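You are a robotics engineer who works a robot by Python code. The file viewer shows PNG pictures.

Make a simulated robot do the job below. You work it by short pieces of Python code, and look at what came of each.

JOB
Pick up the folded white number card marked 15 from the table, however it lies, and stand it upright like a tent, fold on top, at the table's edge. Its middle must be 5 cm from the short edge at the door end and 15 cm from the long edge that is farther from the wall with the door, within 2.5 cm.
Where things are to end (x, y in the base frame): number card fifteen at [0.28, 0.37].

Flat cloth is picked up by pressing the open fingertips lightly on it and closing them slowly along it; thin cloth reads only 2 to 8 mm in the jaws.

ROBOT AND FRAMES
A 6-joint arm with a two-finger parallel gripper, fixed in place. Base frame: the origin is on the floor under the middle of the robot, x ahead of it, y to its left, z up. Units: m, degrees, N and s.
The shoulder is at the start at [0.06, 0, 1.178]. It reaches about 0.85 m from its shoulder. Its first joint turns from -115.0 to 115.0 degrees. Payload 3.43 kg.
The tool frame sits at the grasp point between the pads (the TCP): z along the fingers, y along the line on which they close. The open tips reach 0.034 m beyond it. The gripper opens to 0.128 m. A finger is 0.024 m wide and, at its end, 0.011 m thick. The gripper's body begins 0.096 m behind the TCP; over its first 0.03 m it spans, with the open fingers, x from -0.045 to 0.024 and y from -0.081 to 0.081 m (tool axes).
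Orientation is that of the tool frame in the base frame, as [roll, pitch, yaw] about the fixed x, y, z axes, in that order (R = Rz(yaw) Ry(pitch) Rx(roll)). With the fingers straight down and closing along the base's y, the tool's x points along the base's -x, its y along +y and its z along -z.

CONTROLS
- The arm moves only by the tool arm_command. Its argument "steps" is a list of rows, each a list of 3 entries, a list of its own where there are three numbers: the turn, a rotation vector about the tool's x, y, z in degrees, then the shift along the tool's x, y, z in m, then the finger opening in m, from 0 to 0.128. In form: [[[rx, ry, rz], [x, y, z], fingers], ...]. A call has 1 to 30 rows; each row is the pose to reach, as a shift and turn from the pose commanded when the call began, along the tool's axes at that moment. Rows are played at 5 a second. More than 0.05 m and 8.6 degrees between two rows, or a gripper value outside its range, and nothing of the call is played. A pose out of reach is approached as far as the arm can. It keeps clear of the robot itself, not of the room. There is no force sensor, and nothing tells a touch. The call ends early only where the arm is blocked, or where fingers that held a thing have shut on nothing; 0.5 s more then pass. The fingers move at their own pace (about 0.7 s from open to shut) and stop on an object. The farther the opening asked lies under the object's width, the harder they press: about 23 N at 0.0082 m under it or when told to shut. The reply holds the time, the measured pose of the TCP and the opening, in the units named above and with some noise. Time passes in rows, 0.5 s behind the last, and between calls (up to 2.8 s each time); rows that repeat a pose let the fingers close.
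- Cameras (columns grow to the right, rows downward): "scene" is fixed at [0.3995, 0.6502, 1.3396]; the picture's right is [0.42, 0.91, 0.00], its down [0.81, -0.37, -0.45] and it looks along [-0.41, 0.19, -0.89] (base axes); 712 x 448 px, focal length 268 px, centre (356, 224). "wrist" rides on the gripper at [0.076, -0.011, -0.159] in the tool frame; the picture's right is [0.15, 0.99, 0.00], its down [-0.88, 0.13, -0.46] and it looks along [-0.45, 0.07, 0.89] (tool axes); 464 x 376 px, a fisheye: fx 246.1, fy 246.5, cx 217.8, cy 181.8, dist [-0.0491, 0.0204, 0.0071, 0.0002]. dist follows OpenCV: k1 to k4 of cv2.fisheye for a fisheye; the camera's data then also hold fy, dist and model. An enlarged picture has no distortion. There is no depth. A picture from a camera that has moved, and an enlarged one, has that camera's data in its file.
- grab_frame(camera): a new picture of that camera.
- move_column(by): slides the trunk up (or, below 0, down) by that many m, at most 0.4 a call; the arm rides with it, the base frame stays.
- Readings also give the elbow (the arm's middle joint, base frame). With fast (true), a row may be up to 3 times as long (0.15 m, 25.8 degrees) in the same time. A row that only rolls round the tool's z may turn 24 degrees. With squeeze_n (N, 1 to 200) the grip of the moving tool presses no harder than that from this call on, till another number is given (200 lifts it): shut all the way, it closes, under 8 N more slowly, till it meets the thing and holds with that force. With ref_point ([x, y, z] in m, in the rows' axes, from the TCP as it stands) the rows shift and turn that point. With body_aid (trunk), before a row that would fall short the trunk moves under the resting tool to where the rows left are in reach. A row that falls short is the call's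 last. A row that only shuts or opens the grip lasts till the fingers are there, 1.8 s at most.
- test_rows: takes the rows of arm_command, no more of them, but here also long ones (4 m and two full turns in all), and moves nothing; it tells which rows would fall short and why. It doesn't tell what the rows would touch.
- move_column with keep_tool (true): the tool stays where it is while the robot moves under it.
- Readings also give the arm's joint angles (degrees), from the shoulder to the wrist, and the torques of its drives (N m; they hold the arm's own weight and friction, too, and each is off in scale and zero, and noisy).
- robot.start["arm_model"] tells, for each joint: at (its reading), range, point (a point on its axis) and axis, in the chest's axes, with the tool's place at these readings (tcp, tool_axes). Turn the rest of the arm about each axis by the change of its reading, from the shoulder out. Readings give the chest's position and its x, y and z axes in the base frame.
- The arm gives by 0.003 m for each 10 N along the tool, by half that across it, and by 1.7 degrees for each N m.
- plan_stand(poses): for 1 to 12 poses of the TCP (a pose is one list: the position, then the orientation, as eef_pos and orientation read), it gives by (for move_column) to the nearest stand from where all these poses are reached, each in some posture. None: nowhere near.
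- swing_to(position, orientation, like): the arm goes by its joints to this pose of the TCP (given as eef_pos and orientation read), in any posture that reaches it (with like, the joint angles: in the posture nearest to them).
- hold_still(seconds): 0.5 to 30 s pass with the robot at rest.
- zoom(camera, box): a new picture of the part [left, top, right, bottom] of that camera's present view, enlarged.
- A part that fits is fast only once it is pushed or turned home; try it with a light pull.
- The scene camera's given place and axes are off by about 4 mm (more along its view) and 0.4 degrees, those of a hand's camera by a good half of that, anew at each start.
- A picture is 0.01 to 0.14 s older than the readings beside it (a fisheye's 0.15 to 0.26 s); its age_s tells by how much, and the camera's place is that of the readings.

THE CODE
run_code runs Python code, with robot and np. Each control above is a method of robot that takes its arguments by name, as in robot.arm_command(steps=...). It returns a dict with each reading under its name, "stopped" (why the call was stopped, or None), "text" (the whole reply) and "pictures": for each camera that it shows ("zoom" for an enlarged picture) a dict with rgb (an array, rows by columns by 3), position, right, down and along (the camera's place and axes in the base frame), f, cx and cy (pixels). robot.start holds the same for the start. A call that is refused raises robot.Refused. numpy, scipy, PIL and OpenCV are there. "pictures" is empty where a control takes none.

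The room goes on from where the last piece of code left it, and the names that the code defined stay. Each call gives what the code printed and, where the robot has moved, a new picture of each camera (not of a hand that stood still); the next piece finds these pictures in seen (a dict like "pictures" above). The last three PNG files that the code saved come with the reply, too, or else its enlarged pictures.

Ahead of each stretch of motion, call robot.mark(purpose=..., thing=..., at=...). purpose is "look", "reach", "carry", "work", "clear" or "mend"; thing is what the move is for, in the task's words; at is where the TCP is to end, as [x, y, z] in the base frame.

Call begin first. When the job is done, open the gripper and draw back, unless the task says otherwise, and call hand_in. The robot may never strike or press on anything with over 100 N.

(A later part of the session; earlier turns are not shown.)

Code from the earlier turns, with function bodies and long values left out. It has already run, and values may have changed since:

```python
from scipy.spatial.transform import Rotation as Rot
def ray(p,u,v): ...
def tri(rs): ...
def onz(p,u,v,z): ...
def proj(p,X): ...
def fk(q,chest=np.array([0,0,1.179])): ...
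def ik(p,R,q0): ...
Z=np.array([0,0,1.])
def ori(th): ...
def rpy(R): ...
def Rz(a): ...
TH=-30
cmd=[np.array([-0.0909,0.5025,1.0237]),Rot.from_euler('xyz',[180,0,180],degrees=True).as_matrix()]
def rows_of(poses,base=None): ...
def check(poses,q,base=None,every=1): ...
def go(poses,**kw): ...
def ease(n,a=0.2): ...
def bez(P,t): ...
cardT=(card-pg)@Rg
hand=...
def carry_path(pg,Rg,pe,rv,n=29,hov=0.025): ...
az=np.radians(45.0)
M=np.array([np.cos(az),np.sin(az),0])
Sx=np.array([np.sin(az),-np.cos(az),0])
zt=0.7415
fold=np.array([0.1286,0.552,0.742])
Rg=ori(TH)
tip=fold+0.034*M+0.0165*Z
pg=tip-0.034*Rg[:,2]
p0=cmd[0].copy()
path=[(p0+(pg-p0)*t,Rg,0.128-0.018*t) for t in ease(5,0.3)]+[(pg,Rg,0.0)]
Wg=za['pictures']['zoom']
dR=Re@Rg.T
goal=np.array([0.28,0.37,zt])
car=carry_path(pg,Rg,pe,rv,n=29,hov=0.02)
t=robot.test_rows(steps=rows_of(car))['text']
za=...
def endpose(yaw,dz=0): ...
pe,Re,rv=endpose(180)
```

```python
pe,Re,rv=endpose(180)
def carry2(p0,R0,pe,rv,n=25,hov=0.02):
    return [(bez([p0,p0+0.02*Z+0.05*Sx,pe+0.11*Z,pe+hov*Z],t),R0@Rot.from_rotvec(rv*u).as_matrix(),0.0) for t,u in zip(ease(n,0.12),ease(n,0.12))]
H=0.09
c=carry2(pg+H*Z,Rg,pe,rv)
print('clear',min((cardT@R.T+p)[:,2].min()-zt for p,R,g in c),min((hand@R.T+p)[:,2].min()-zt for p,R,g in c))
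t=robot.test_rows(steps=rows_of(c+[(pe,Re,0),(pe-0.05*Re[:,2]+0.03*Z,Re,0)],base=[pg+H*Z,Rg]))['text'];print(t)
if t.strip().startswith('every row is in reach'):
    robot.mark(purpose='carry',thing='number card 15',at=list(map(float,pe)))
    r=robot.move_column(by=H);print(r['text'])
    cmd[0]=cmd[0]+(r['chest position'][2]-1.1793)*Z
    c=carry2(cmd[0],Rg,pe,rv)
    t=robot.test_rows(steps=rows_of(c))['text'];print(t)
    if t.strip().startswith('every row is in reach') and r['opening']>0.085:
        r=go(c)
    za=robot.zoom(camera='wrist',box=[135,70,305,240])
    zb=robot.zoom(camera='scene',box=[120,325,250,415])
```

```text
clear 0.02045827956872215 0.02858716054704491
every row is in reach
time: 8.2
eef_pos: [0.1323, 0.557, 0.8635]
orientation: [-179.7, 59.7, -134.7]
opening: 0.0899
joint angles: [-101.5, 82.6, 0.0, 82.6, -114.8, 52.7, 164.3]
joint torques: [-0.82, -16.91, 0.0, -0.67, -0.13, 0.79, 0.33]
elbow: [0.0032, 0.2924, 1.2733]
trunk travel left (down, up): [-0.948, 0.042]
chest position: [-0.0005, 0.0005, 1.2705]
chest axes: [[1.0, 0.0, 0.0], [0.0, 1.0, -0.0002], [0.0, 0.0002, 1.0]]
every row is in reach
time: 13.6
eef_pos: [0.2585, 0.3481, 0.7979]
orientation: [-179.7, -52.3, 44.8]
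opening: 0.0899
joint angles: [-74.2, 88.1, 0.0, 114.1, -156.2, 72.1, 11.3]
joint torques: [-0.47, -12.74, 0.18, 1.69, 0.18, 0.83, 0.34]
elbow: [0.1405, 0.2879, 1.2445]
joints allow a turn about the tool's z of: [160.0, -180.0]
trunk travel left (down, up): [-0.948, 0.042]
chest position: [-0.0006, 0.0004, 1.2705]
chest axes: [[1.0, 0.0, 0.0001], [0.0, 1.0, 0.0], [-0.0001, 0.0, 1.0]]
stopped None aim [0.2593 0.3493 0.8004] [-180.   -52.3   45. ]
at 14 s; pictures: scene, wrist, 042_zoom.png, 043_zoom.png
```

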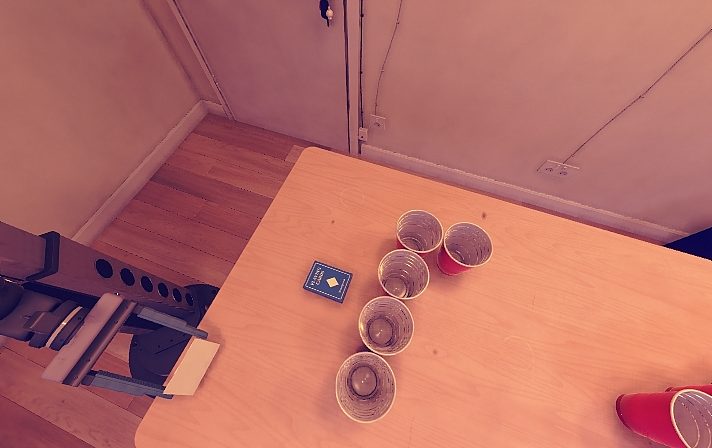

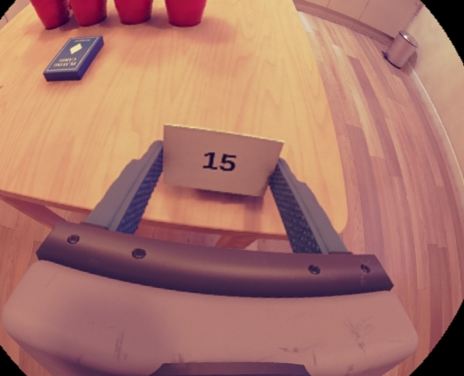

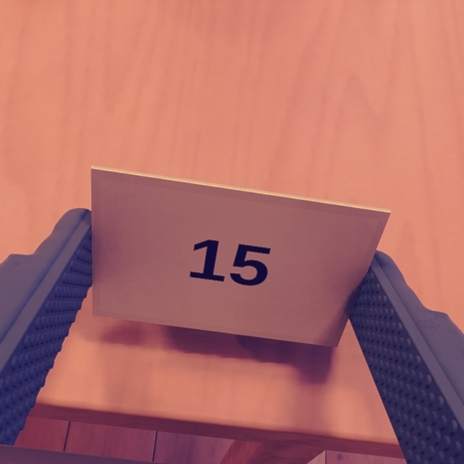

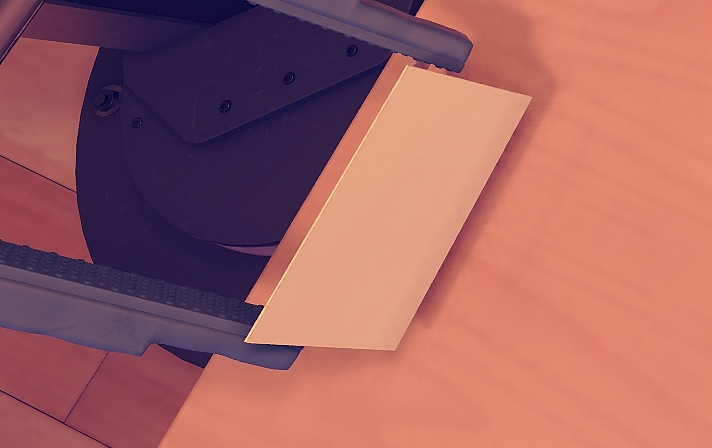

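```python
Wh=za['pictures']['zoom'];Sh=zb['pictures']['zoom'];w=seen['wrist']
a,e=tri([ray(Wh,92,166),ray(Sh,407,66)]);print(a,e)
b,e=tri([ray(Wh,390,211),ray(Sh,245,343)]);print(b,e)
print('fold',(a+b)/2)
print('fk now',fk(r['joint angles'],np.array(r['chest position']))[0],'fk grasp',fk([-101.5, 82.1, 0.0, 83.0, -114.6, 52.6, 164.1],np.array([-0.0006, 0.0007, 1.1793]))[0],pg)
cam=np.array([0.076,-0.011,-0.159])
print('via cam',Wh['position']-Re@cam,w['position']-Re@cam,Wg['position']-Rg@cam)
pm=np.array(r['eef_pos'])
card=np.array([fold+sg*0.045*Sx+o for sg in (1,-1) for o in (0*M,0.06*M,0.0425*M+0.042*Z)]);cardT=(card-pg)@Rg
cw=cardT@Re.T+pm;print(cw,proj(Sh,cw))
for nm,pts in (('short',[(5,190),(85,211),(170,224),(280,235)]),('long',[(295,5),(322,75),(340,150),(346,205)])):
    print(nm,[(round(onz(w,*u,zt)@M,4),round(onz(w,*u,zt)@Sx,4)) for u in pts])
print('goal',goal@M,goal@Sx)
```

```text
[0.2467 0.401  0.8147] [np.float64(0.0018960064134938227), np.float64(0.0018960064134936872)]
[0.3101 0.3371 0.8145] [np.float64(0.0011442634259042303), np.float64(0.001144263425904283)]
fold [0.2784 0.3691 0.8146]
fk now [0.2581 0.3486 0.7975] fk grasp [0.1314 0.5564 0.7756] [0.1318 0.5552 0.7755]
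via cam [0.2595 0.3491 0.7983] [0.2595 0.3491 0.7983] [0.1311 0.5535 0.775 ]
[[0.2474 0.4006 0.8148]
 [0.2635 0.4167 0.7593]
 [0.2313 0.3845 0.7596]
 [0.311  0.337  0.8148]
 [0.3271 0.3531 0.7593]
 [0.2949 0.3209 0.7596]] [[404.0655  74.1275]
 [527.7389 105.4528]
 [430.0621  62.3929]
 [241.2851 350.0075]
 [389.8701 357.9649]
 [286.5744 308.0698]]
short [(np.float64(0.407), np.float64(-0.305)), (np.float64(0.4037), np.float64(-0.1839)), (np.float64(0.4052), np.float64(-0.0982)), (np.float64(0.4062), np.float64(0.0041))]
long [(np.float64(0.9609), np.float64(0.0883)), (np.float64(0.6637), np.float64(0.09)), (np.float64(0.5178), np.float64(0.0884)), (np.float64(0.4448), np.float64(0.0852))]
goal 0.4596194077712559 -0.0636396103067893
at 14 s; pictures: none, as the robot has not moved
```

```python
p0=cmd[0].copy();pd=p0-0.0185*Z
robot.mark(purpose='carry',thing='number card 15',at=list(map(float,pm-0.0185*Z)))
r=go([(p0+(pd-p0)*t,Re,0.0) for t in (0.35,0.7,0.92,1.0)])
za=robot.zoom(camera='wrist',box=[135,70,305,240])
zb=robot.zoom(camera='scene',box=[130,320,260,410])
```

```text
time: 14.8
eef_pos: [0.2585, 0.3496, 0.7798]
orientation: [-179.5, -52.3, 44.6]
opening: 0.0899
joint angles: [-74.2, 91.4, 0.0, 110.3, -156.3, 71.8, 11.2]
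joint torques: [-0.65, -12.31, 0.07, 1.43, 0.23, 0.77, 0.36]
elbow: [0.1427, 0.2825, 1.2268]
joints allow a turn about the tool's z of: [160.0, -180.0]
trunk travel left (down, up): [-0.948, 0.042]
chest position: [-0.0005, 0.0003, 1.2705]
chest axes: [[1.0, 0.0, 0.0], [0.0, 1.0, 0.0], [0.0, 0.0, 1.0]]
stopped None aim [0.2593 0.3493 0.7819] [180.  -52.3  45. ]
at 15 s; pictures: scene, wrist, 046_zoom.png, 047_zoom.png
```

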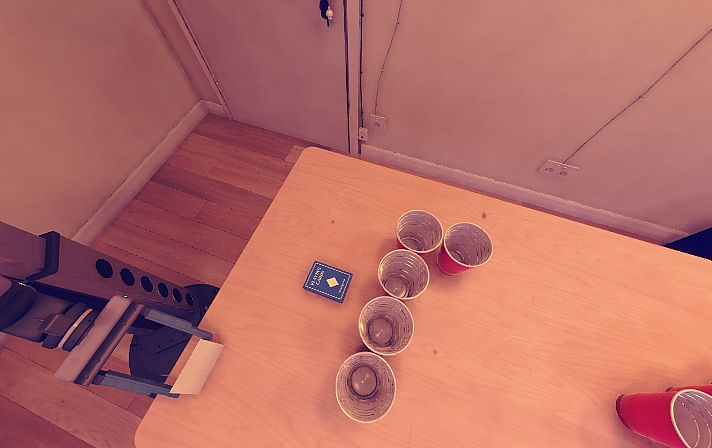

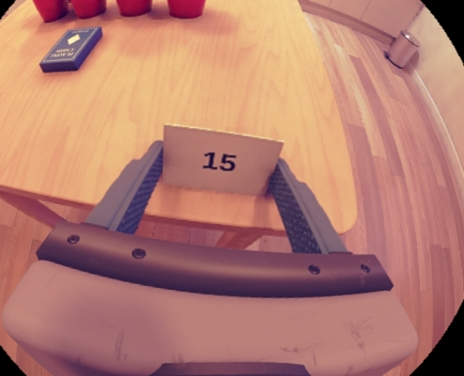

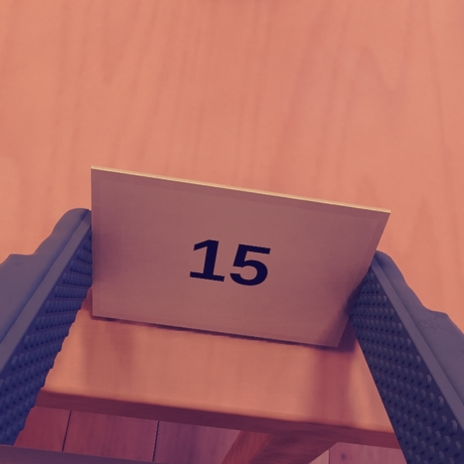

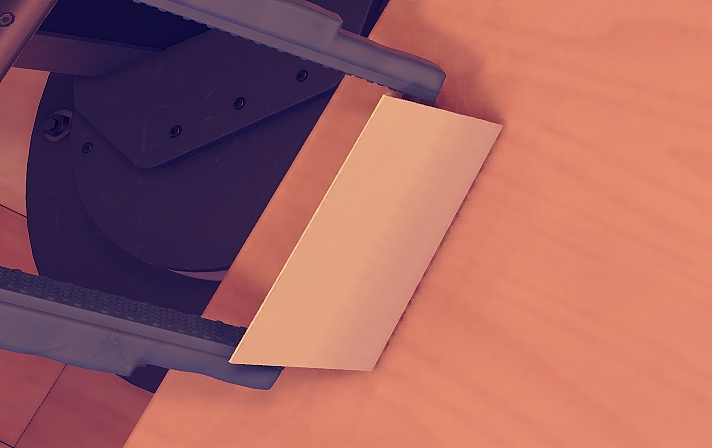

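```python
p0=cmd[0]-0.0015*Z
pout=p0-0.03*M+0.10*Z-0.02*Sx
ret=[(bez([p0,p0-0.025*M+0.06*Z,pout],t),Re,0.128) for t in ease(6,0.3)]
t=robot.test_rows(steps=rows_of([(p0,Re,0),(p0,Re,0.128)]+ret))['text'];print(t)
if t.strip().startswith('every row is in reach'):
    r=go([(p0,Re,0.0)])
    robot.mark(purpose='clear',thing='number card 15',at=list(map(float,pout)))
    r=go([(p0,Re,0.128)]+ret)
    za=robot.zoom(camera='wrist',box=[135,110,335,280])
    zb=robot.zoom(camera='scene',box=[130,320,260,410])
```

```text
every row is in reach
time: 15.4
eef_pos: [0.2593, 0.35, 0.7781]
orientation: [-179.5, -52.3, 44.6]
opening: 0.0899
joint angles: [-74.2, 91.7, 0.0, 109.9, -156.2, 71.7, 11.2]
joint torques: [-0.79, -12.62, 0.02, 1.56, 0.26, 0.83, 0.36]
elbow: [0.1411, 0.2854, 1.2267]
joints allow a turn about the tool's z of: [160.0, -180.0]
trunk travel left (down, up): [-0.948, 0.042]
chest position: [-0.0005, 0.0003, 1.2705]
chest axes: [[1.0, 0.0, 0.0], [0.0, 1.0, 0.0], [0.0, 0.0, 1.0]]
stopped None aim [0.2593 0.3493 0.7804] [180.  -52.3  45. ]
time: 17.4
eef_pos: [0.2227, 0.3427, 0.8778]
orientation: [180.0, -52.3, 45.0]
opening: 0.1276
joint angles: [-83.5, 73.2, 0.0, 130.9, -148.8, 72.2, 15.4]
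joint torques: [-0.84, -11.79, 0.05, 1.83, 0.4, 0.86, 0.34]
elbow: [0.0957, 0.2936, 1.3218]
joints allow a turn about the tool's z of: [150.0, -180.0]
trunk travel left (down, up): [-0.948, 0.042]
chest position: [-0.0005, 0.0003, 1.2705]
chest axes: [[1.0, 0.0, 0.0], [0.0, 1.0, 0.0], [0.0, 0.0, 1.0]]
stopped None aim [0.224  0.3422 0.8804] [180.  -52.3  45. ]
at 17 s; pictures: scene, wrist, 052_zoom.png, 053_zoom.png
```

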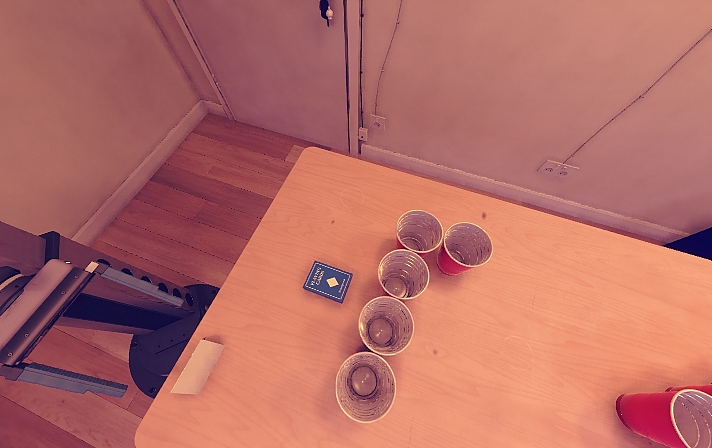

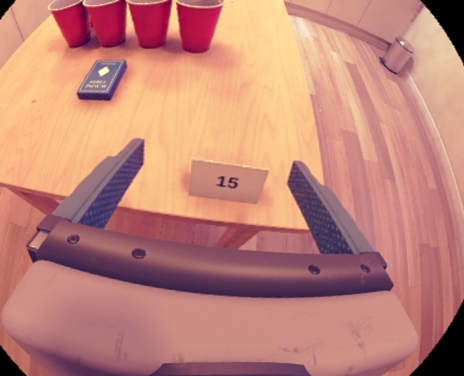

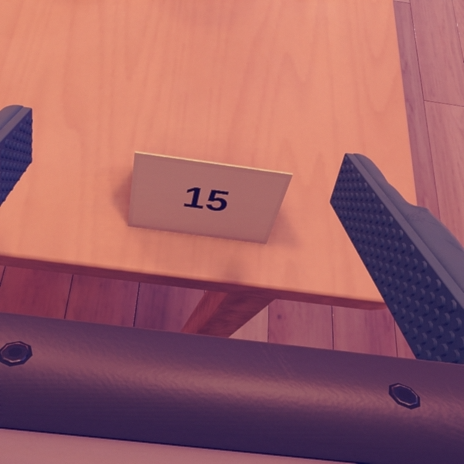

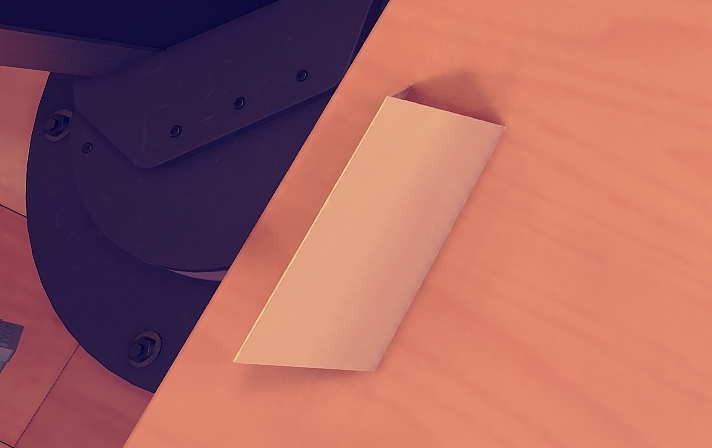

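```python
Wf=za['pictures']['zoom'];Sf=zb['pictures']['zoom']
a,_=tri([ray(Wf,135,152),ray(Sf,387,96)]);b,_=tri([ray(Wf,293,174),ray(Sf,234,361)])
c=(a+b)/2;print(a,b,c)
print('to short edge',[c@M-onz(Sf,*u,zt)@M for u in [(390,0),(124,447)]],c@M-onz(Wf,200,279,zt)@M)
print('to long edge',[onz(Wf,*u,zt)@Sx-c@Sx for u in [(393,0),(412,170)]])
```

```text
[0.2474 0.4017 0.7956] [0.3109 0.3379 0.7958] [0.2791 0.3698 0.7957]
to short edge [np.float64(0.0493735610415289), np.float64(0.049017336092949115)] 0.05135564095750017
to long edge [np.float64(0.15483166329668924), np.float64(0.15309997423968508)]
at 17 s; pictures: none, as the robot has not moved
```

Request:
hand_in()

```text
Handed in.
```

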